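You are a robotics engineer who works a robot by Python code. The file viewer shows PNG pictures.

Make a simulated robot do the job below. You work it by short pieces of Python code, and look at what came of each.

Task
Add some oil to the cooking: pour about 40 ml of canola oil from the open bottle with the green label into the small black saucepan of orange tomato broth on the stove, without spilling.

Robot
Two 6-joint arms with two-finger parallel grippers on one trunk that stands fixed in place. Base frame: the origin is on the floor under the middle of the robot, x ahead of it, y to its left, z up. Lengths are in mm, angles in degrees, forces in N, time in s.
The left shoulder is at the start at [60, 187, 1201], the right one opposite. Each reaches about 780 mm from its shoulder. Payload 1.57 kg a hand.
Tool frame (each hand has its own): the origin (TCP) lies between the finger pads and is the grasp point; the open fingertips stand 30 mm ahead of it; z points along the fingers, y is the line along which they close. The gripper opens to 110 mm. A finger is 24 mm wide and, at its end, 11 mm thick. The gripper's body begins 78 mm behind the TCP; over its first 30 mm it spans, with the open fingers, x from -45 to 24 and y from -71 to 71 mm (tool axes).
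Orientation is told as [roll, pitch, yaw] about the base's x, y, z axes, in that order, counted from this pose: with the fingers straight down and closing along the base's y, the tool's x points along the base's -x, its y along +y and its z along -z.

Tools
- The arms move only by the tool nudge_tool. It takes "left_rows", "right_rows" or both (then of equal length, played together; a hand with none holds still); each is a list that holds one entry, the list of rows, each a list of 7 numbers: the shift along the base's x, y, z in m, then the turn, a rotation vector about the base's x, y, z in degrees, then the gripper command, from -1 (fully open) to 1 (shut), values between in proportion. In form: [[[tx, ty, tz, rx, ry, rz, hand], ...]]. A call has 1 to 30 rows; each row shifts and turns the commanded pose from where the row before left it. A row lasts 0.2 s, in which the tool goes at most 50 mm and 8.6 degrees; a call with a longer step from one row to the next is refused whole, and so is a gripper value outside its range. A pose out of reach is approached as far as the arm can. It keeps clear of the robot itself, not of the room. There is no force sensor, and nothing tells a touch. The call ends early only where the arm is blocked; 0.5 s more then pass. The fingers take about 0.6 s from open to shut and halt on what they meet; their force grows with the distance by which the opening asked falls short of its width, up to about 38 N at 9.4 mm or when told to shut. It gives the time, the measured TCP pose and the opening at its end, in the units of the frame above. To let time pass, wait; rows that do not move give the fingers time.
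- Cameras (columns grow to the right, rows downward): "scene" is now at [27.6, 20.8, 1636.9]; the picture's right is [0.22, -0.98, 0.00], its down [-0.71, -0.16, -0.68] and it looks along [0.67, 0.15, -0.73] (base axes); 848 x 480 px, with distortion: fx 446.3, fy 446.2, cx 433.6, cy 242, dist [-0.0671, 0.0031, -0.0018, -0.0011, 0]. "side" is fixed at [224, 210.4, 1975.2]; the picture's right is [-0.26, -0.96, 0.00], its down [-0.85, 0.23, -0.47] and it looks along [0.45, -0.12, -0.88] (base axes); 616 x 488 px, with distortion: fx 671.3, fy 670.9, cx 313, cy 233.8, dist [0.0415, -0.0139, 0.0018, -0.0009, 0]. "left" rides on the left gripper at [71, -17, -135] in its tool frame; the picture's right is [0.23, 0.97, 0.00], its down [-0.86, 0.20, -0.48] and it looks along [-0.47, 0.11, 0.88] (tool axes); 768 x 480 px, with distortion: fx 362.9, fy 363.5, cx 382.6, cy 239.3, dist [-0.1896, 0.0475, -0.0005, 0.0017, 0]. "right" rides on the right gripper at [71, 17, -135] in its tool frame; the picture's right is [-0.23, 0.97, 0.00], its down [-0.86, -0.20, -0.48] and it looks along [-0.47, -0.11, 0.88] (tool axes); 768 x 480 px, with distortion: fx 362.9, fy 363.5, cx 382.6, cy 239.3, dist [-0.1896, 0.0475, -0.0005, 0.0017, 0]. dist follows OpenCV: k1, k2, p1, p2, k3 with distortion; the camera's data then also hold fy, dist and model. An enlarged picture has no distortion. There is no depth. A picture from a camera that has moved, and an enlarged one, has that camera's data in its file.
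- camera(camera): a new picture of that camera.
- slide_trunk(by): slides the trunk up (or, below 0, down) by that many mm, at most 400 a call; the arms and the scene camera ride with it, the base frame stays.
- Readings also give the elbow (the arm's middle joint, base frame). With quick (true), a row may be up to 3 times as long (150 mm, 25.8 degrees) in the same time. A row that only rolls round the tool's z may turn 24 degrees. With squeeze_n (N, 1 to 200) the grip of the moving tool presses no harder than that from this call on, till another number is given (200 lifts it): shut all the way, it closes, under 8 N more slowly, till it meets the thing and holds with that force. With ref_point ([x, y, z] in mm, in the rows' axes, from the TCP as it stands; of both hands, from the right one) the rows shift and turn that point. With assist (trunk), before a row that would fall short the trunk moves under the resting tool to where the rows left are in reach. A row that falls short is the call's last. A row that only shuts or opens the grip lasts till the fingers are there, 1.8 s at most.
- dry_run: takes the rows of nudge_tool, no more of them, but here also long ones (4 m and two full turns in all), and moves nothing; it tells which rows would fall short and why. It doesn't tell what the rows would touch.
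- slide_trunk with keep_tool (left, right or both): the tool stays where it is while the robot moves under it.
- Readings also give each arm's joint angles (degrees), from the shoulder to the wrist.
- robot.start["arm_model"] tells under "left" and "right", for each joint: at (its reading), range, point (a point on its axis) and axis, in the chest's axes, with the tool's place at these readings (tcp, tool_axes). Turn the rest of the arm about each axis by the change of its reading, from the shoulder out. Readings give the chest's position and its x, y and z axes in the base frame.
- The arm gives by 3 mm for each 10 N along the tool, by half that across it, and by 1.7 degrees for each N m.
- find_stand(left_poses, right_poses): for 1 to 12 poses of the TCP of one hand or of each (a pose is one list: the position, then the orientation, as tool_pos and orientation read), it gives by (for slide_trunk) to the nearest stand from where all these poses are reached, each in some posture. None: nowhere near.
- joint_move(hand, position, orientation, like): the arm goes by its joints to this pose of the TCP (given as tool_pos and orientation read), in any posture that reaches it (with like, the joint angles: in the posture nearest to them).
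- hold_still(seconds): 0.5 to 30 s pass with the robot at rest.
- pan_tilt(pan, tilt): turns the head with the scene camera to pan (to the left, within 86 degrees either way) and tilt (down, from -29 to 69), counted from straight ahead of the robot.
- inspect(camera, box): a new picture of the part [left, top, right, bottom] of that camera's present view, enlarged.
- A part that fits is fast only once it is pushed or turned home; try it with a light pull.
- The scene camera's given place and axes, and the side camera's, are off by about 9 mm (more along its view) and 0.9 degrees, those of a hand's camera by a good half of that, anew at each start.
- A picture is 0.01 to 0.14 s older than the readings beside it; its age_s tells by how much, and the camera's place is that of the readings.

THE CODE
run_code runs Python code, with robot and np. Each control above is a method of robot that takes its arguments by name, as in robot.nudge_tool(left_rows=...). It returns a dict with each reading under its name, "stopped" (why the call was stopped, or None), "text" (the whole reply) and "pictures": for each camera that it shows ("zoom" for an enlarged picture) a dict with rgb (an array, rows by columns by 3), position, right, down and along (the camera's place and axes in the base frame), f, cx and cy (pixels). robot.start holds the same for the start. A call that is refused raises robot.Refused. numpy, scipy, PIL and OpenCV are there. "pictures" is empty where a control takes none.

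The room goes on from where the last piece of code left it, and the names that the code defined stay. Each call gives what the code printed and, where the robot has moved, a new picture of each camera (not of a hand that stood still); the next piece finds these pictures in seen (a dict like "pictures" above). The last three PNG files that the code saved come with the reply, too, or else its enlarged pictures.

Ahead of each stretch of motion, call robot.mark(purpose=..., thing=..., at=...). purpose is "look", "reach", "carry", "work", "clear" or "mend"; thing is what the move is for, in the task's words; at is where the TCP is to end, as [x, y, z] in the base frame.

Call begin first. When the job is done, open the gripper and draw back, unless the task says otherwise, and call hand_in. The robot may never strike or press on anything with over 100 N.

Request:
begin()

```text
The code runs in /workdir/runs/start0.
time_s: 0.0
left_tool_pos: [287.6, 456.6, 1218.1]
left_orientation: [-0.1, 0.1, 0.0]
left_gripper_width: 110.3
left_joint angles: [49.9, 13.3, 0.0, 86.3, 0.0, 80.4, -49.9]
left_elbow: [124.0, 262.2, 1472.0]
right_tool_pos: [397.2, -89.9, 1342.8]
right_orientation: [-0.2, 0.0, 0.0]
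right_gripper_width: 110.0
right_joint angles: [-16.0, 20.4, 0.0, 46.6, 0.0, 113.0, 16.0]
right_elbow: [186.6, -147.9, 1458.2]
trunk travel left (down, up): [-729.0, 261.0]
chest position: [0.7, 0.9, 1200.5]
chest axes: [[1.0, -0.0002, -0.0007], [0.0002, 1.0, -0.0009], [0.0007, 0.0009, 1.0]]
head pan, tilt: [12.6, 46.8]
at 0 s; pictures: scene, right, left, side
```

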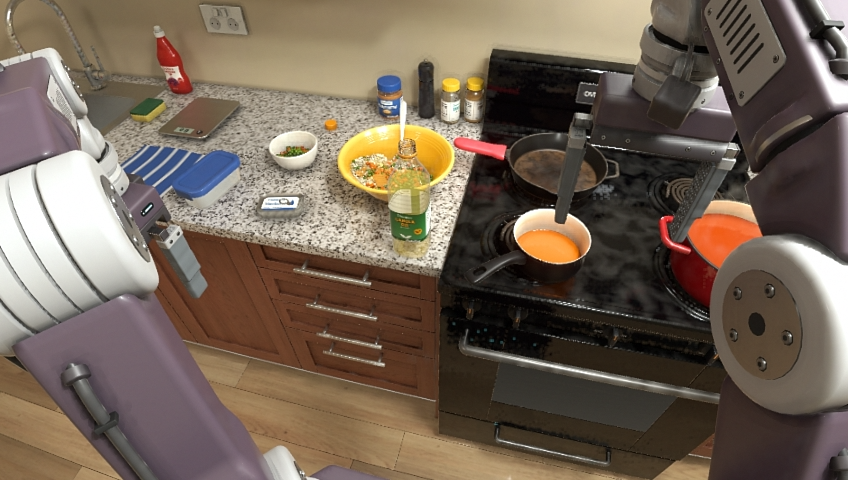

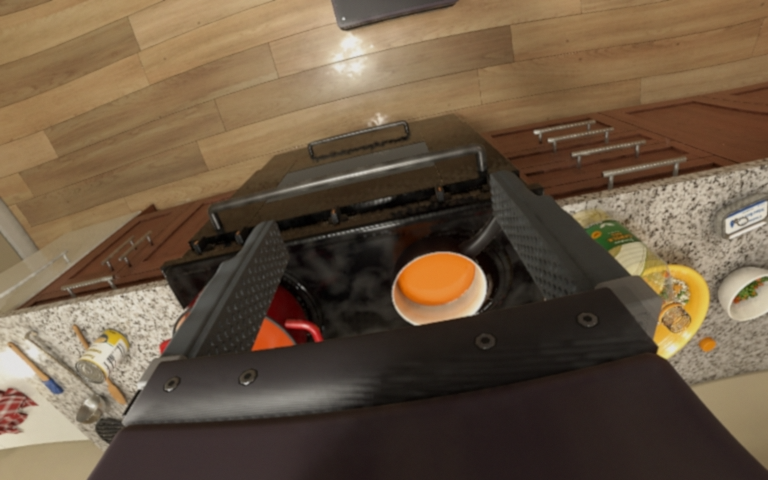

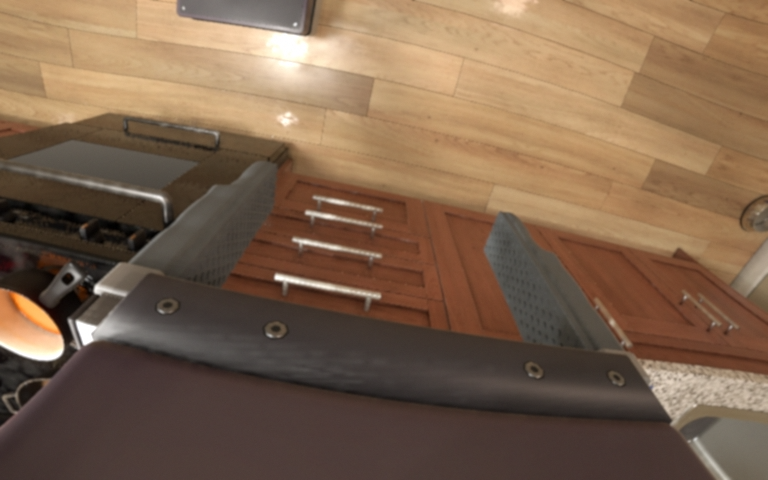

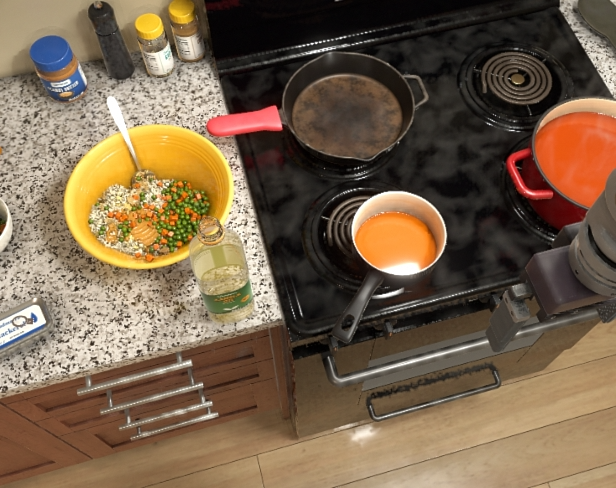

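```python
import json
print({k:(v if k not in('pictures',) else None) for k,v in robot.start.items()})
for k,p in robot.start['pictures'].items():
    print(k,{a:b for a,b in p.items() if a!='rgb'})
z1=robot.inspect(camera='scene',box=[350,125,470,275])
z2=robot.inspect(camera='side',box=[160,205,290,335])
z3=robot.inspect(camera='scene',box=[460,190,610,300])
for z in (z1,z2,z3):
    print({a:(b if a!='rgb' else b.shape) for a,b in z['pictures']['zoom'].items()})
```

```text
{'stopped': None, 'text': 'time_s: 0.0\nleft_tool_pos: [287.6, 456.6, 1218.1]\nleft_orientation: [-0.1, 0.1, 0.0]\nleft_gripper_width: 110.3\nleft_joint angles: [49.9, 13.3, 0.0, 86.3, 0.0, 80.4, -49.9]\nleft_elbow: [124.0, 262.2, 1472.0]\nright_tool_pos: [397.2, -89.9, 1342.8]\nright_orientation: [-0.2, 0.0, 0.0]\nright_gripper_width: 110.0\nright_joint angles: [-16.0, 20.4, 0.0, 46.6, 0.0, 113.0, 16.0]\nright_elbow: [186.6, -147.9, 1458.2]\ntrunk travel left (down, up): [-729.0, 261.0]\nchest position: [0.7, 0.9, 1200.5]\nchest axes: [[1.0, -0.0002, -0.0007], [0.0002, 1.0, -0.0009], [0.0007, 0.0009, 1.0]]\nhead pan, tilt: [12.6, 46.8]', 'time_s': 0.0, 'left_tool_pos': [287.6, 456.6, 1218.1], 'left_orientation': [-0.1, 0.1, 0.0], 'left_gripper_width': 110.3, 'left_joint angles': [49.9, 13.3, 0.0, 86.3, 0.0, 80.4, -49.9], 'left_elbow': [124.0, 262.2, 1472.0], 'right_tool_pos': [397.2, -89.9, 1342.8], 'right_orientation': [-0.2, 0.0, 0.0], 'right_gripper_width': 110.0, 'right_joint angles': [-16.0, 20.4, 0.0, 46.6, 0.0, 113.0, 16.0], 'right_elbow': [186.6, -147.9, 1458.2], 'trunk travel left (down, up)': [-729.0, 261.0], 'chest position': [0.7, 0.9, 1200.5], 'chest axes': [[1.0, -0.0002, -0.0007], [0.0002, 1.0, -0.0009], [0.0007, 0.0009, 1.0]], 'head pan, tilt': [12.6, 46.8], 'pictures': None, 'arm_model':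 {'left': {'at': [49.93, 13.27, 0.0, 86.34, -0.01, 80.39, -49.93], 'range': [[-129.0, 129.0], [-18.0, 155.0], [0.0, 0.0], [2.0, 147.0], [-164.0, 164.0], [-55.0, 115.0], [-172.0, 172.0]], 'point': [[59.2, 186.3, -99.5], [59.1, 186.2, 0.5], [71.7, 201.2, 84.0], [122.1, 261.1, 271.1], [176.7, 326.0, 290.7], [285.2, 455.0, 262.3], [285.2, 455.0, 192.3]], 'axis': [[-0.0007, -0.0009, 1.0], [-0.7653, 0.6437, 0.0], [0.0, 0.0, 0.0], [-0.7653, 0.6437, 0.0], [-0.6348, -0.7547, 0.1657], [-0.7653, 0.6437, 0.0001], [-0.0006, -0.001, 1.0]], 'slides': [False, False, False, False, False, False, False], 'tcp': [285.3, 455.2, 19.3], 'tool_axes': [[-1.0, -0.0001, -0.0006], [-0.0001, 1.0, 0.001], [0.0006, 0.001, -1.0]]}, 'right': {'at': [-16.0, 20.37, 0.0, 46.62, -0.01, 113.0, 16.0], 'range': [[-129.0, 129.0], [-18.0, 155.0], [0.0, 0.0], [2.0, 147.0], [-164.0, 164.0], [-55.0, 115.0], [-172.0, 172.0]], 'point': [[59.2, -188.4, -99.8], [59.1, -188.5, 0.2], [87.7, -180.4, 80.6], [184.6, -152.7, 256.5], [243.2, -136.0, 318.8], [394.3, -92.7, 385.7], [394.4, -92.6, 315.7]], 'axis': [[0.0007, 0.0009, -1.0], [-0.2756, 0.9613, 0.0007], [0.0, 0.0, 0.0], [-0.2756, 0.9613, 0.0007], [0.8845, 0.2533, 0.3918], [-0.2756, 0.9613, 0.0006], [0.0009, 0.0009, -1.0]], 'slides': [False, False, False, False, False, False, False], 'tcp': [394.5, -92.5, 142.7], 'tool_axes': [[-1.0, 0.0001, -0.0009], [0.0001, 1.0, 0.0009], [0.0009, 0.0009, -1.0]]}}}
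scene {'position': array([  27.6,   20.8, 1636.9]), 'right': array([ 2.175e-01, -9.761e-01,  8.000e-04]), 'down': array([-0.7123, -0.1593, -0.6836]), 'along': array([ 0.6673,  0.1482, -0.7299]), 'f': 446.3, 'cx': 433.6, 'cy': 242.0, 'fy': 446.2, 'dist': array([-0.0671,  0.0031, -0.0018, -0.0011,  0.    ]), 'model': 'radial', 'age_s': 0.021}
right {'position': array([ 323.7,  -73.2, 1479.5]), 'right': array([ 0.2277,  0.9737, -0.0024]), 'down': array([ 0.8554, -0.1989,  0.4781]), 'along': array([ 0.465 , -0.1109, -0.8784]), 'f': 362.9, 'cx': 382.6, 'cy': 239.3, 'fy': 363.5, 'dist': array([-0.1896,  0.0475, -0.0005,  0.0017,  0.    ]), 'model': 'radial', 'age_s': 0.044}
left {'position': array([ 216.2,  440.4, 1354.7]), 'right': array([-2.266e-01,  9.740e-01, -1.000e-04]), 'down': array([0.8561, 0.1992, 0.4768]), 'along': array([ 0.4644,  0.108 , -0.879 ]), 'f': 362.9, 'cx': 382.6, 'cy': 239.3, 'fy': 363.5, 'dist': array([-0.1896,  0.0475, -0.0005,  0.0017,  0.    ]), 'model': 'radial', 'age_s': 0.026}
side {'position': array([ 224. ,  210.4, 1975.2]), 'right': array([-0.2637, -0.9646,  0.    ]), 'down': array([-0.8527,  0.2331, -0.4675]), 'along': array([ 0.451 , -0.1233, -0.884 ]), 'f': 671.3, 'cx': 313.0, 'cy': 233.8, 'fy': 670.9, 'dist': array([ 0.0415, -0.0139,  0.0018, -0.0009,  0.    ]), 'model': 'radial', 'age_s': 0.046}
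{'position': array([  27.6,   20.8, 1636.9]), 'right': array([ 2.175e-01, -9.761e-01,  8.000e-04]), 'down': array([-0.7123, -0.1593, -0.6836]), 'along': array([ 0.6673,  0.1482, -0.7299]), 'f': 1426.0, 'cx': 499.6, 'cy': 375.7, 'age_s': 0.021, 'rgb': (482, 848, 3)}
{'position': array([ 224. ,  210.4, 1975.2]), 'right': array([-0.2637, -0.9646,  0.    ]), 'down': array([-0.8527,  0.2331, -0.4675]), 'along': array([ 0.451 , -0.1233, -0.884 ]), 'f': 2520.3, 'cx': 637.6, 'cy': 108.2, 'age_s': 0.046, 'rgb': (488, 616, 3)}
{'position': array([  27.6,   20.8, 1636.9]), 'right': array([ 2.175e-01, -9.761e-01,  8.000e-04]), 'down': array([-0.7123, -0.1593, -0.6836]), 'along': array([ 0.6673,  0.1482, -0.7299]), 'f': 1930.8, 'cx': -20.1, 'cy': 226.9, 'age_s': 0.021, 'rgb': (482, 848, 3)}
at 0 s; pictures: 002_zoom.png, 003_zoom.png, 004_zoom.png
```

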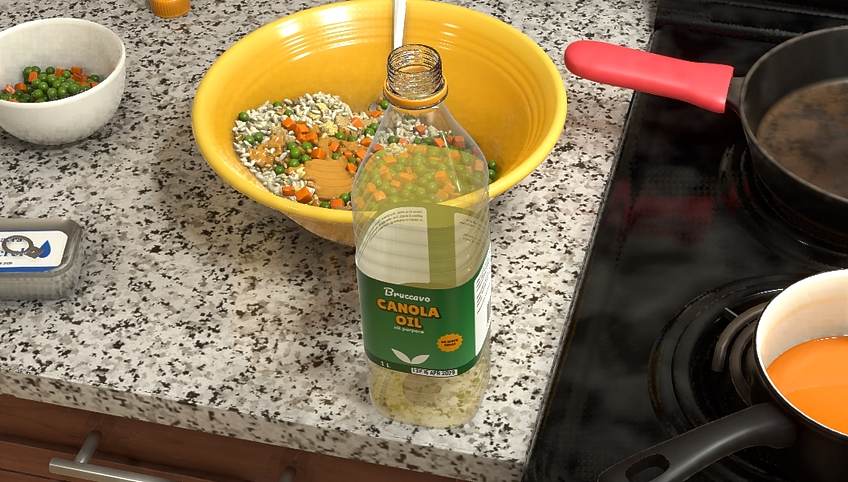

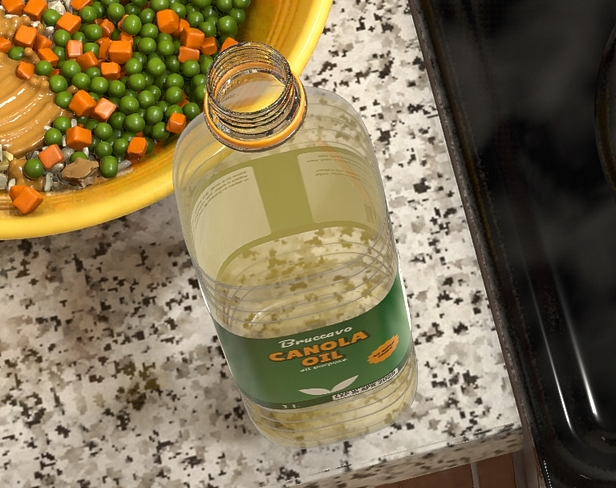

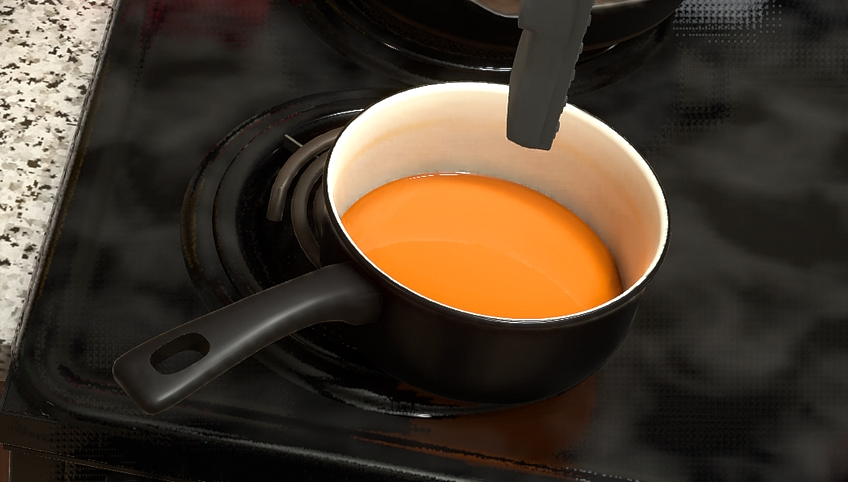

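```python
import cv2
from PIL import Image
from scipy.spatial.transform import Rotation as R
from scipy.optimize import least_squares
def ray(p,u,v):
    if p.get('dist') is not None:
        K=np.array([[p['f'],0,p['cx']],[0,p['fy'],p['cy']],[0,0,1]])
        x,y=cv2.undistortPointsIter(np.array([[[u,v]]],float),K,np.array(p['dist']),None,None,(3,100,1e-9))[0,0]
    else:
        x,y=(u-p['cx'])/p['f'],(v-p['cy'])/p['f']
    d=x*p['right']+y*p['down']+p['along']
    return np.array(p['position']),d/np.linalg.norm(d)
def proj(p,P):
    P=np.atleast_2d(P)-p['position']
    x=P@p['right']/(P@p['along']); y=P@p['down']/(P@p['along'])
    if p.get('dist') is not None:
        k1,k2,p1,p2,k3=p['dist']; r2=x*x+y*y; s=1+k1*r2+k2*r2*r2+k3*r2**3
        x,y=x*s+2*p1*x*y+p2*(r2+2*x*x), y*s+p1*(r2+2*y*y)+2*p2*x*y
        return np.c_[x*p['f']+p['cx'],y*p['fy']+p['cy']]
    return np.c_[x*p['f']+p['cx'],y*p['f']+p['cy']]
def tri(*rs):
    A=np.zeros((3,3));b=np.zeros(3)
    for o,d in rs:
        M=np.eye(3)-np.outer(d,d);A+=M;b+=M@o
    P=np.linalg.solve(A,b)
    return P.round(1),[round(float(np.linalg.norm(np.cross(P-o,d))),1) for o,d in rs]
def atz(p,u,v,z):
    o,d=ray(p,u,v);return (o+d*(z-o[2])/d[2]).round(1)
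Z1,Z2,Z3=[z['pictures']['zoom'] for z in (z1,z2,z3)]
S0=robot.start['pictures']
print('mouth',tri(ray(Z1,414,60),ray(Z2,248,74)))
a=robot.inspect(camera='scene',box=[370,132,450,212])['pictures']['zoom']
b=robot.inspect(camera='scene',box=[370,185,450,265])['pictures']['zoom']
c=robot.inspect(camera='side',box=[325,175,475,355])['pictures']['zoom']
ZA,ZB,ZC=a,b,c
```

```text
mouth (array([ 696.4,  226.2, 1157.2]), [6.0, 6.0])
at 0 s; pictures: 005_zoom.png, 006_zoom.png, 007_zoom.png
```

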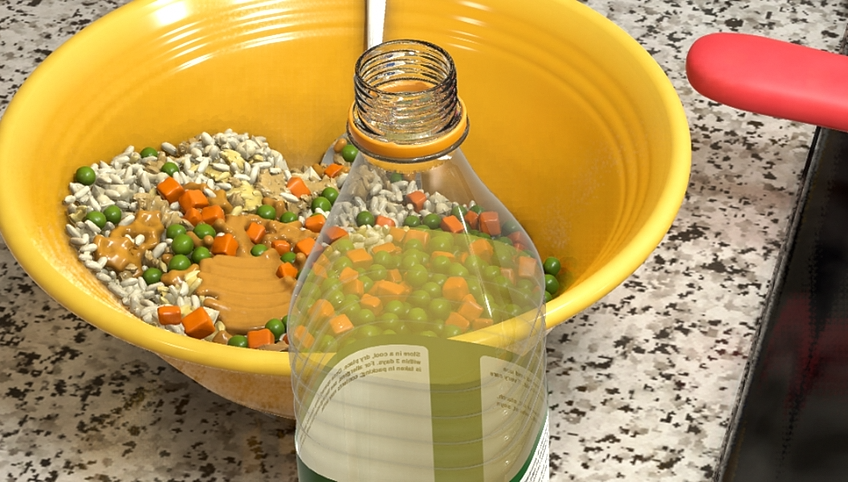

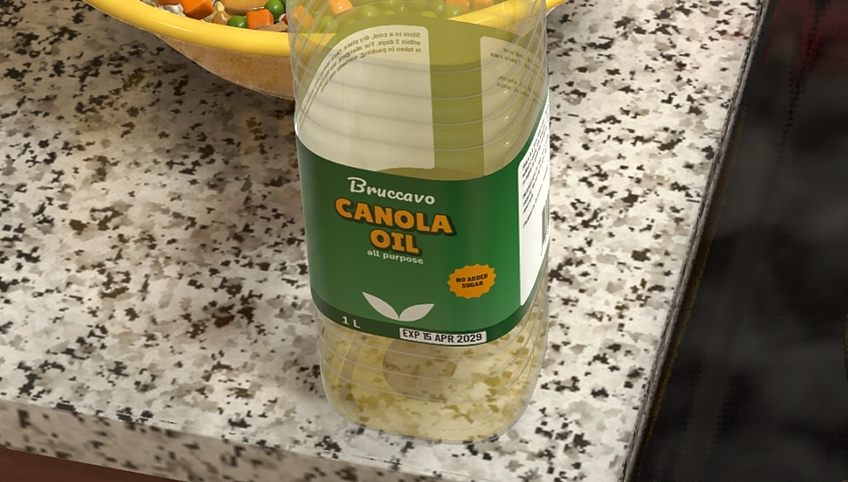

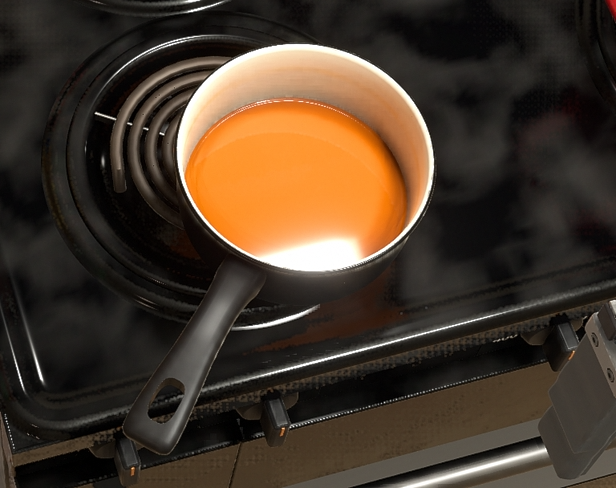

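```python
ZR1=robot.inspect(camera='right',box=[380,200,520,340])['pictures']['zoom']
ZR2=robot.inspect(camera='right',box=[560,180,768,370])['pictures']['zoom']
ZL1=robot.inspect(camera='left',box=[0,240,160,380])['pictures']['zoom']
```

```text
at 0 s; pictures: 008_zoom.png, 009_zoom.png, 010_zoom.png
```

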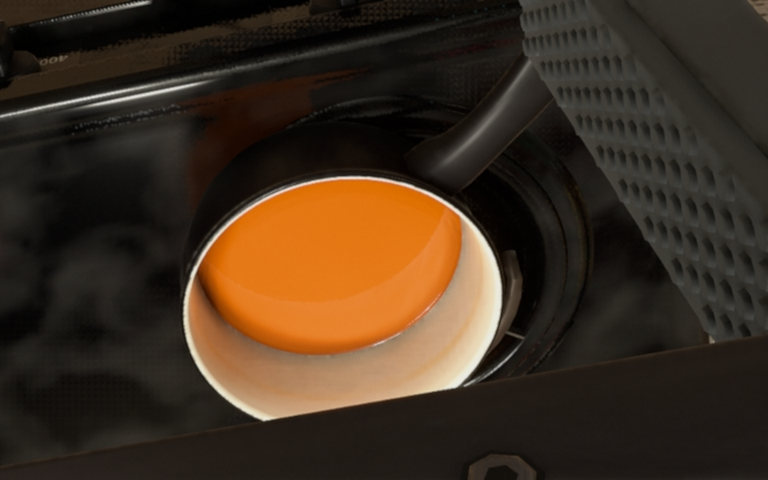

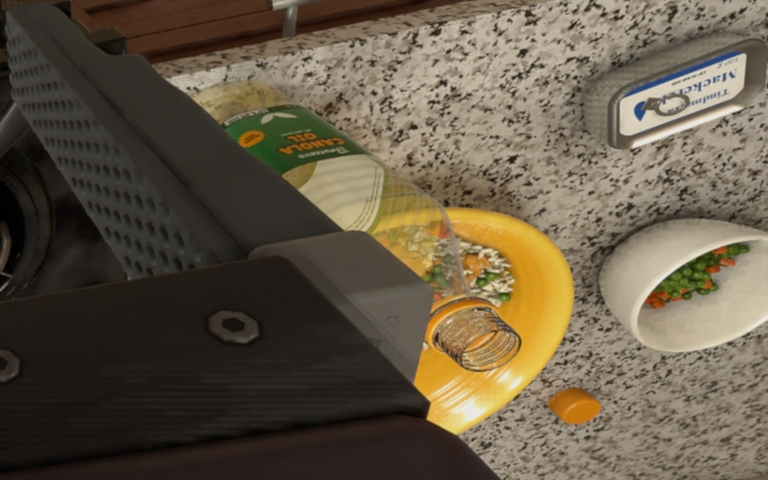

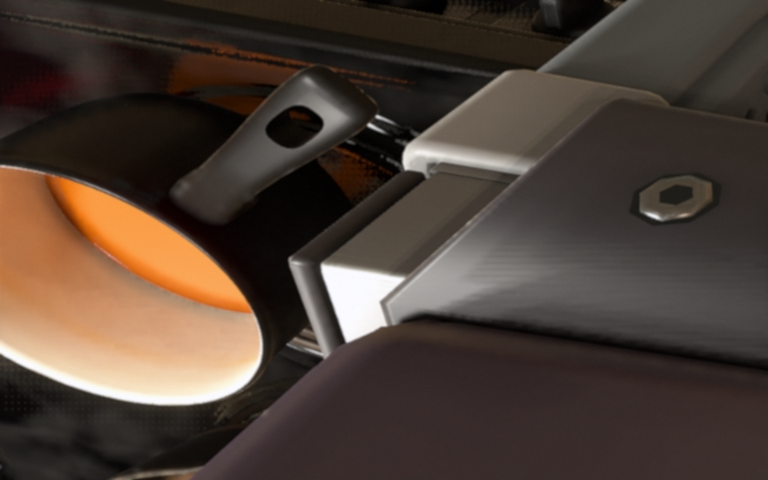

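```python
obs={
'mouth':[('S',ZA,405,77),('D',Z2,248,74),('R',ZR2,492,346)],
'hole':[('S',Z3,180,352),('D',ZC,165,400),('L',ZL1,294,126)],
'stick':[('S',ZB,471,281),('D',Z2,383,349),('R',ZR2,251,138)],
'leaf':[('S',ZB,399,320),('D',Z2,329,394)],
'cap':[('S',S0['scene'],331,123),('R',ZR2,576,406)],
'redtip':[('S',ZA,690,62),('D',S0['side'],208,127)],
'can':[('S',Z1,19,246),('R',ZR2,674,102),('D',S0['side'],20,321)],
}
rim={'S':(Z3,[(327,180),(345,127),(400,93),(470,82),(600,120),(645,165),(668,222),(652,272),(600,308),(530,322),(450,309),(380,272),(340,225)]),
'D':(ZC,[(177,150),(195,92),(240,56),(300,44),(370,63),(415,105),(434,165),(418,218),(380,255),(320,272),(255,261),(205,225),(183,188)]),
'R':(ZR1,[(184,315),(195,265),(230,218),(290,186),(360,177),(430,193),(480,233),(503,290),(494,345),(470,380),(240,408),(200,370)]),
'L':(ZL1,[(10,165),(80,179),(170,224),(230,280),(262,340),(250,385),(180,405),(90,394),(20,364)])}
def corr(p,c):
    q=dict(p);Rm=R.from_rotvec(np.radians(c[3:])).as_matrix()
    q['position']=np.array(p['position'])+c[:3]
    for k in('right','down','along'):q[k]=Rm@p[k]
    return q
cams=['S','D','R','L'];sig={'S':(6,.55),'D':(6,.55),'R':(3,.3),'L':(3,.3)}
names=list(obs)
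P0=[tri(*[ray(o[1],o[2],o[3]) for o in obs[n]])[0] for n in names]
print(dict(zip(names,P0)))
def resid(x,verbose=False):
    C={c:x[6*i:6*i+6] for i,c in enumerate(cams)}
    r=[]
    for c in cams:r+=list(C[c][:3]/sig[c][0])+list(C[c][3:]/sig[c][1])
    cx,cy,cz,rr=x[24:28]
    for j,n in enumerate(names):
        P=x[28+3*j:31+3*j]
        for c,p,u,v in obs[n]:
            o,d=ray(corr(p,C[c]),u,v); e=np.cross(P-o,d)
            if verbose:print(n,c,np.linalg.norm(e).round(1))
            r+=list(e/(0.8 if n in('mouth','stick','leaf') else 1.8))
    for c,(p,pts) in rim.items():
        q=corr(p,C[c]);ee=[]
        for u,v in pts:
            o,d=ray(q,u,v);P=o+d*(cz-o[2])/d[2]
            ee.append((np.hypot(P[0]-cx,P[1]-cy)-rr))
        if verbose:print(c,np.round(ee,1))
        r+=list(np.array(ee)/1.5)
    return np.array(r)
x0=np.r_[np.zeros(24),680,-50,1000,75,np.ravel(P0)]
sol=least_squares(resid,x0);resid(sol.x,True)
print(sol.x[:24].reshape(4,6).round(2));print('rim',sol.x[24:28].round(1))
for j,n in enumerate(names):print(n,sol.x[28+3*j:31+3*j].round(1))
cov=np.linalg.inv(sol.jac.T@sol.jac);print(np.sqrt(np.diag(cov))[24:31].round(1))
CC={c:sol.x[6*i:6*i+6] for i,c in enumerate(cams)}
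```

```text
{'mouth': array([ 683. ,  225.7, 1174. ]), 'hole': array([566.4,  57.9, 991.3]), 'stick': array([648.7, 201.2, 986.1]), 'leaf': array([652.4, 227.4, 946.4]), 'cap': array([1041.2,  542.5,  958.4]), 'redtip': array([1024.9,  192. ,  946.8]), 'can': array([732.7, 561.2, 926.9])}
mouth S 0.4
mouth D 0.7
mouth R 0.6
hole S 0.7
hole D 0.4
hole L 1.0
stick S 0.7
stick D 0.4
stick R 0.6
leaf S 0.3
leaf D 0.3
cap S 1.1
cap R 1.1
redtip S 0.8
redtip D 0.8
can S 1.0
can R 0.8
can D 1.0
S [-0.6  0.3 -0.8 -0.6  0.2 -1.1  0.2  0.3 -0.5  0.  -0.3 -0.6 -1. ]
D [-0.8  0.1  0.2  0.2  0.2 -0.4 -0.4 -0.6  0.2  0.4  0.8  0.3 -0.1]
R [-0.   0.5  1.6  0.8 -0.3 -0.4 -0.8 -0.1  1.2  1.4 -0.7 -0. ]
L [-0.4  1.4  0.6 -1.9 -0.5  1.7  0.2  1.2 -1.3]
[[-2.14  4.75  8.64  0.11 -0.27  0.6 ]
 [-0.13  2.58 -3.5  -0.35 -0.4   0.21]
 [ 0.35 -0.81 -1.37  0.05  0.12 -0.05]
 [ 0.22 -1.02  0.08 -0.2   0.12 -0.13]]
rim [696.9 -65.3 998.5  78.7]
mouth [ 686.9  230.7 1175.6]
hole [ 565.    62.7 1001.6]
stick [651.6 205.  988.9]
leaf [645.5 230.9 969.5]
cap [1112.4  600.3  913.5]
redtip [1006.3  198.3  976.4]
can [733.9 565.6 929.7]
[5.1 3.7 5.2 0.7 4.7 3.  4.1]
at 0 s; pictures: none, as the robot has not moved
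```

```python
def save(name,p,scale=1):
    im=Image.fromarray(p['rgb'])
    if scale!=1: im=im.resize((int(im.width*scale),int(im.height*scale)),Image.LANCZOS)
    im.save(name)
ZD=robot.inspect(camera='side',box=[175,212,277,330])['pictures']['zoom']
save('a.png',{'rgb':ZA['rgb'][:, 230:620]},2.2)
save('b.png',{'rgb':ZB['rgb'][:, 230:620]},2.2)
save('d.png',{'rgb':ZD['rgb']},2)
print(ZA['f'],ZB['f'],ZD['f'])
```

```text
2672.2 2684.3 2777.7
at 0 s; pictures: a.png, b.png, d.png
```

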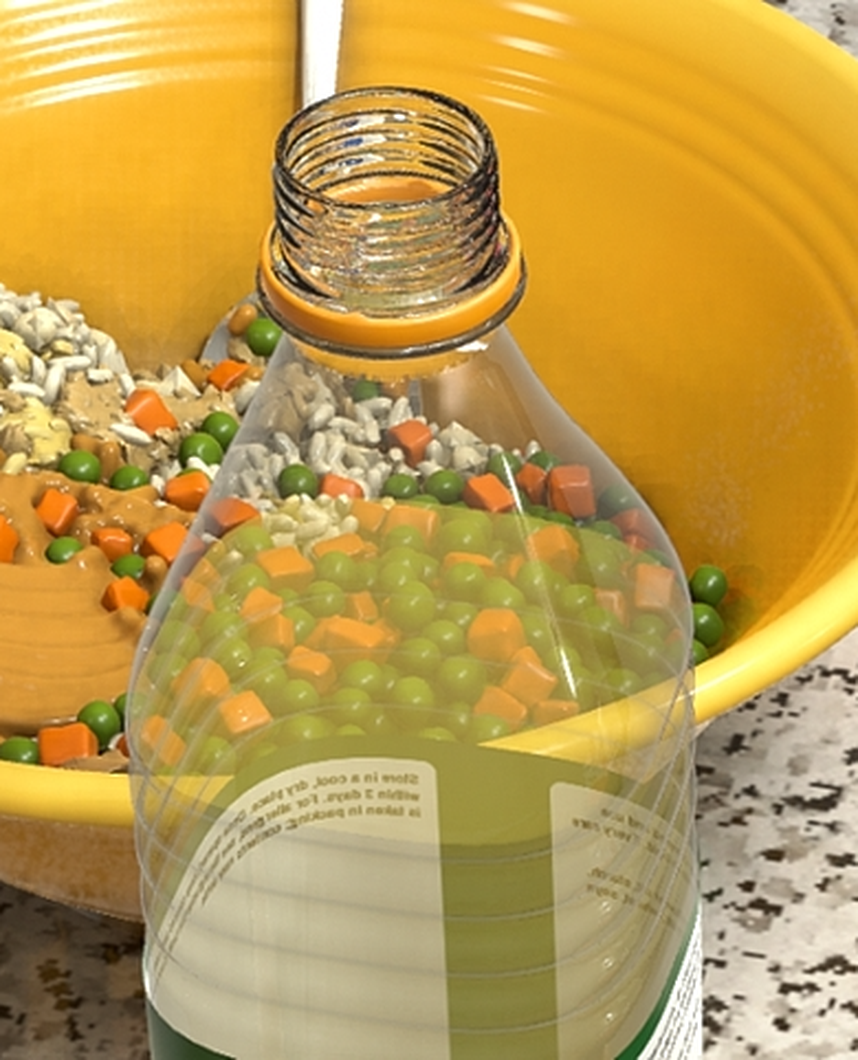

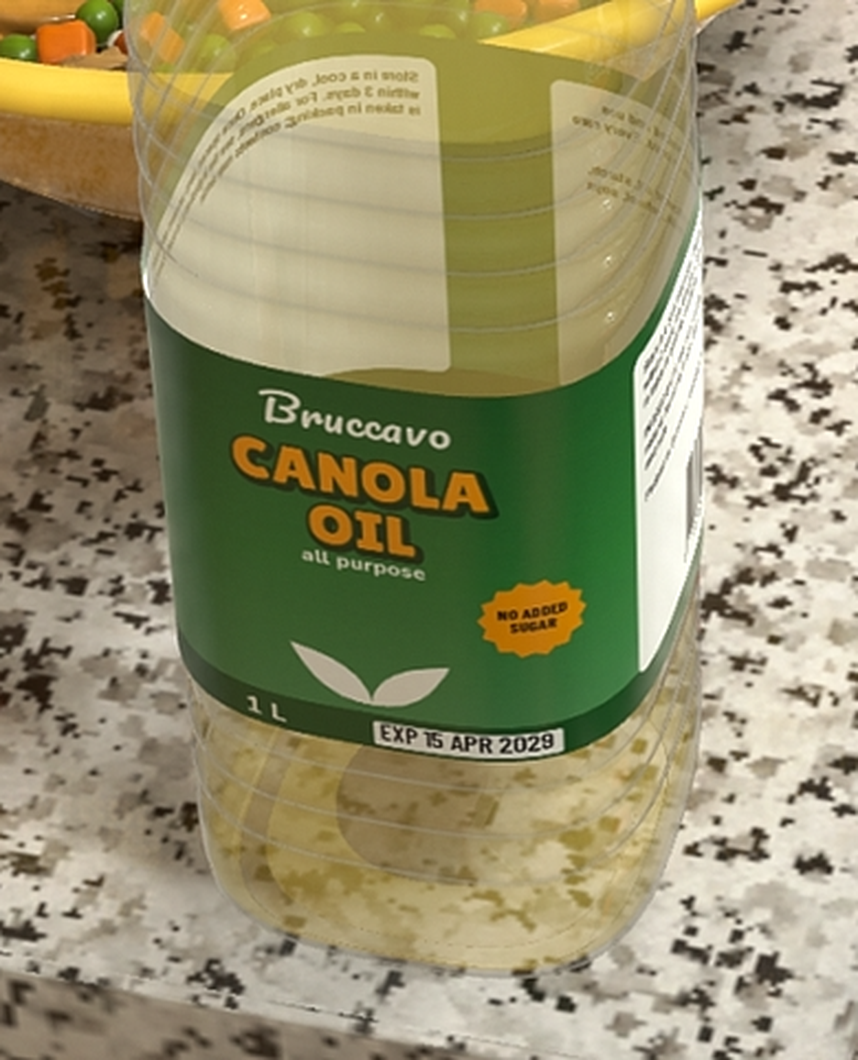

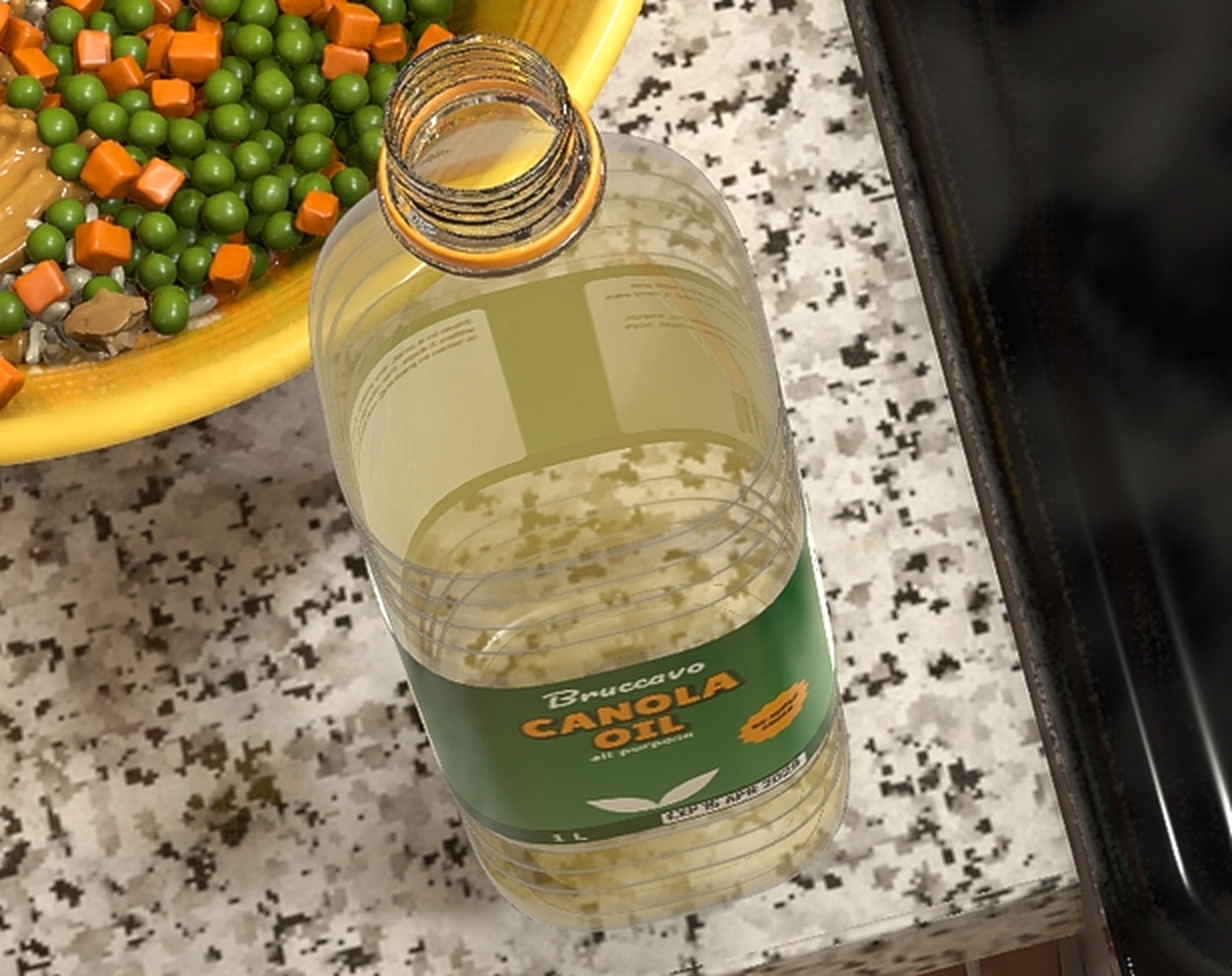

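```python
cA,cB,cD=corr(ZA,CC['S']),corr(ZB,CC['S']),corr(ZD,CC['D'])
fa=lambda L:[(cA,(u+.5)/2.2-.5+230,(v+.5)/2.2-.5) for u,v in L]
fb=lambda L:[(cB,(u+.5)/2.2-.5+230,(v+.5)/2.2-.5) for u,v in L]
fd=lambda L:[(cD,(u+.5)/2-.5,(v+.5)/2-.5) for u,v in L]
curves={
'ltop':fb([(148,295),(190,338),(260,362),(350,381),(440,393),(520,396),(590,380),(640,335),(680,255),(235,80),(300,45),(380,35),(470,42),(560,55),(640,80)])+fd([(402,650),(450,682),(520,688),(600,676),(680,655),(750,620),(790,580),(805,535),(360,370),(400,320),(470,292),(560,272),(640,265),(720,280)]),
'lbot':fb([(180,665),(220,703),(300,730),(400,750),(500,760),(570,752),(640,715),(680,640),(320,375),(400,366)])+fd([(470,820),(520,842),(600,840),(700,818),(790,780),(830,720),(410,545),(450,495),(520,462),(600,437),(680,428),(750,440)]),
'oil':fa([(200,555),(250,520),(320,500),(400,500),(480,510),(560,525),(620,548),(250,815),(350,835),(440,845),(520,840),(600,812)]),
'mouth':fa([(277,155),(300,112),(380,88),(460,103),(494,150),(470,185),(390,207),(310,195)])+fd([(387,125),(410,70),(480,35),(545,55),(571,105),(545,165),(470,194),(410,175)]),
'base':fb([(215,885),(260,925),(350,955),(450,972),(540,975),(620,940),(665,880)])+fd([(500,900),(560,927),(650,922),(740,895),(810,860),(845,800)])}
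def rs(x,verbose=False):
    cx,cy,a,b,n,yaw,zt,zb,zo,zm,rm,z0,so=x[:13];out=[]
    for k,z,s in(('ltop',zt,1),('lbot',zb,1),('oil',zo,so),('mouth',zm,None),('base',z0,.96)):
        ee=[]
        for p,u,v in curves[k]:
            o,d=ray(p,u,v)
            if p is cD:o=o+np.array([x[13],x[14],0])
            P=o+d*(z-o[2])/d[2];dx,dy=P[0]-cx,P[1]-cy
            if s is None: e=np.hypot(dx,dy)-rm
            else:
                c_,s_=np.cos(np.radians(yaw)),np.sin(np.radians(yaw));X,Y=c_*dx+s_*dy,-s_*dx+c_*dy
                e=np.hypot(X,Y)*(1-s/((abs(X/a)**n+abs(Y/b)**n)**(1/n)))
            ee.append(e)
        if verbose:print(k,np.round(ee,1))
        out+=ee
    return np.array(out+[x[13]/2,x[14]/2])
s2=least_squares(rs,[687,231,39,39,3.5,0,1035,965,1100,1175,13,915,.97,0,0]);rs(s2.x,True)
print(dict(zip('cx cy a b n yaw zt zb zo zm rm z0 so dx dy'.split(),s2.x.round(2))))
```

```text
ltop [-1.1 -1.3 -1.9 -1.7 -2.  -1.4 -0.4 -0.8 -0.8 -1.8 -2.1 -1.8 -1.1 -0.5
 -0.8 -0.1  0.3  0.2  0.4  0.2 -0.6 -0.3 -0.3 -0.7  0.4  0.  -0.2 -1.
 -0.2]
lbot [ 0.9  1.5  1.3  1.4  1.3  1.6  2.1  0.8  2.6  2.8  0.3  0.5  0.5  0.5
  0.5 -0.4  0.2  0.4  0.7  1.9  1.5  1.8]
oil [ 1.1  0.3  0.  -0.1  0.1 -0.2 -1.2 -0.1  0.2 -0.2 -0.6  0.5]
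mouth [ 0.1  0.6  0.4  0.3  0.  -0.4 -1.4 -0.4 -0.3 -2.  -1.8 -0.6  0.8  1.7
  1.7  1.4]
base [ 0.1  0.4  0.8  0.5  0.7  0.3  0.5 -0.1 -1.1 -1.  -2.1 -1.7 -0.8]
{'cx': np.float64(678.96), 'cy': np.float64(228.04), 'a': np.float64(41.26), 'b': np.float64(41.3), 'n': np.float64(3.1), 'yaw': np.float64(-0.97), 'zt': np.float64(1045.85), 'zb': np.float64(970.54), 'zo': np.float64(1093.95), 'zm': np.float64(1183.93), 'rm': np.float64(14.77), 'z0': np.float64(916.11), 'so': np.float64(0.93), 'dx': np.float64(-4.03), 'dy': np.float64(-2.31)}
at 0 s; pictures: none, as the robot has not moved
```

```python
ZE=robot.inspect(camera='side',box=[40,100,260,290])['pictures']['zoom']
ZF=robot.inspect(camera='scene',box=[320,110,480,215])['pictures']['zoom']
ZG=robot.inspect(camera='scene',box=[520,0,848,260])['pictures']['zoom']
```

```text
at 0 s; pictures: 012_zoom.png, 013_zoom.png, 014_zoom.png
```

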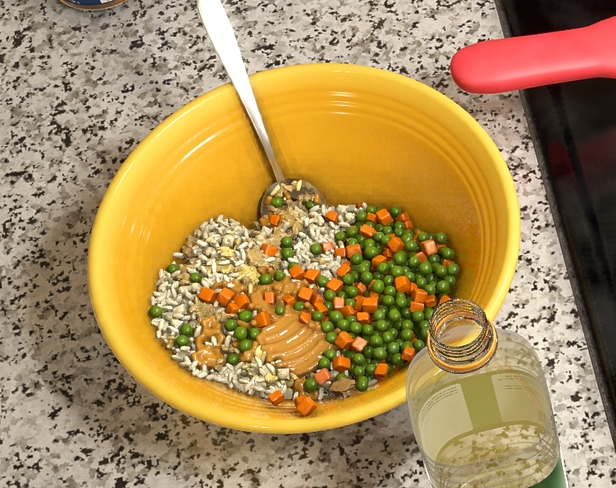

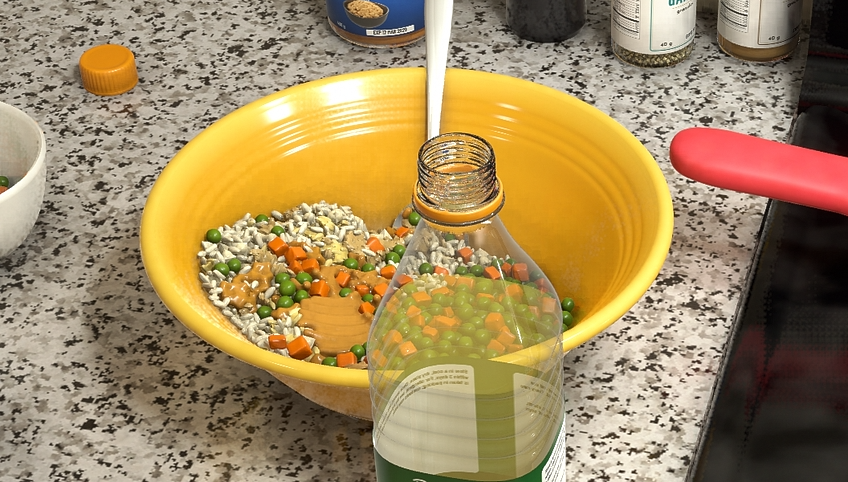

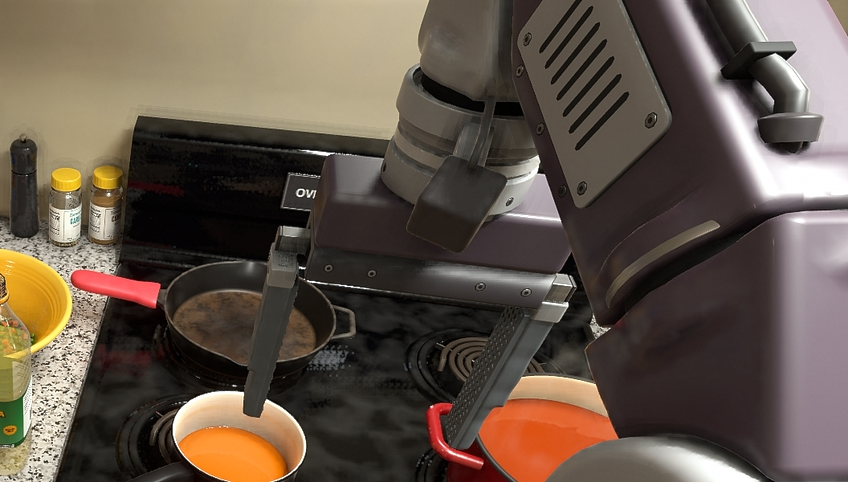

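```python
from PIL import ImageDraw
ZH=robot.inspect(camera='scene',box=[130,200,250,310])['pictures']['zoom']
ZI=robot.inspect(camera='side',box=[470,240,616,370])['pictures']['zoom']
def Rtool(o): return R.from_euler('xyz',o,degrees=True).as_matrix()@np.diag([-1,1,-1.])
def box_edges(lo,hi):
    c=np.array([[x,y,z] for x in(lo[0],hi[0]) for y in(lo[1],hi[1]) for z in(lo[2],hi[2])],float)
    return [(c[i],c[j]) for i in range(8) for j in range(i+1,8) if bin(i^j).count('1')==1]
def draw_hand(p,pos,ori,w,name,scale=1.5):
    im=Image.fromarray(p['rgb']).resize((int(p['rgb'].shape[1]*scale),int(p['rgb'].shape[0]*scale)));d=ImageDraw.Draw(im)
    Rm=Rtool(ori)
    E=box_edges((-12,w/2,0),(12,w/2+11,30))+box_edges((-12,-w/2-11,0),(12,-w/2,30))+box_edges((-45,-71,-108),(24,71,-78))
    for a_,b_ in E:
        q=proj(p,np.array([pos+Rm@a_,pos+Rm@b_]))*scale;d.line([tuple(q[0]),tuple(q[1])],fill=(0,255,0))
    im.save(name)
st=robot.start
draw_hand(corr(ZG,CC['S']),np.array(st['right_tool_pos']),st['right_orientation'],110,'g.png')
draw_hand(corr(ZH,CC['S']),np.array(st['left_tool_pos']),st['left_orientation'],110.3,'h.png')
draw_hand(corr(ZI,CC['D']),np.array(st['right_tool_pos']),st['right_orientation'],110,'i.png')
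bw=[(corr(ZE,CC['D']),[(88,262),(125,160),(220,85),(330,63),(440,92),(505,165),(520,230),(500,300),(380,413),(280,433),(170,400),(110,335)]),
(corr(ZF,CC['S']),[(139,232),(180,150),(280,92),(400,68),(520,77),(620,125),(673,210),(645,285),(590,335),(330,384),(230,355),(165,300)])]
def rb(x):
    return [np.hypot(*(atz(p,u,v,x[2])[:2]-x[:2]))-x[3] for p,L in bw for u,v in L]
sb=least_squares(rb,[860,330,1020,150],diff_step=1e-2);print('bowl',sb.x.round(1),np.round(sb.fun,1))
c1,c3,cC=corr(Z1,CC['S']),corr(Z3,CC['S']),corr(ZC,CC['D'])
print('handle tip',tri(ray(c3,114,372),ray(cC,124,428)),tri(ray(c3,152,413),ray(cC,168,453)))
print('counter corner',tri(ray(c1,524,462),ray(cD,538,437)))
print('counter edge',atz(c1,0,368,913),atz(c1,524,462,913))
print('stove corner',tri(ray(c3,0,412),ray(cC,15,458)))
```

```text
bowl [ 876.9  318.6 1003.   141.7] [-0.2  0.6  1.3 -0.  -0.4 -1.9 -0.7 -1.9  2.2  2.5 -0.9 -3.1 -0.4 -0.3
 -0.9  0.4  2.4  0.   0.5 -1.1  0.1  1.8  1.5 -1.5]
handle tip (array([559. ,  89. , 989.4]), [1.2, 1.2]) (array([537.4,  69.2, 992.9]), [0.7, 0.7])
counter corner (array([639.1, 151.7, 897.9]), [0.3, 0.3])
counter edge [626.7 530.9 913. ] [626.6 149.4 913. ]
stove corner (array([585.5, 146.9, 910.3]), [0.3, 0.3])
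at 0 s; pictures: g.png, h.png, i.png
```

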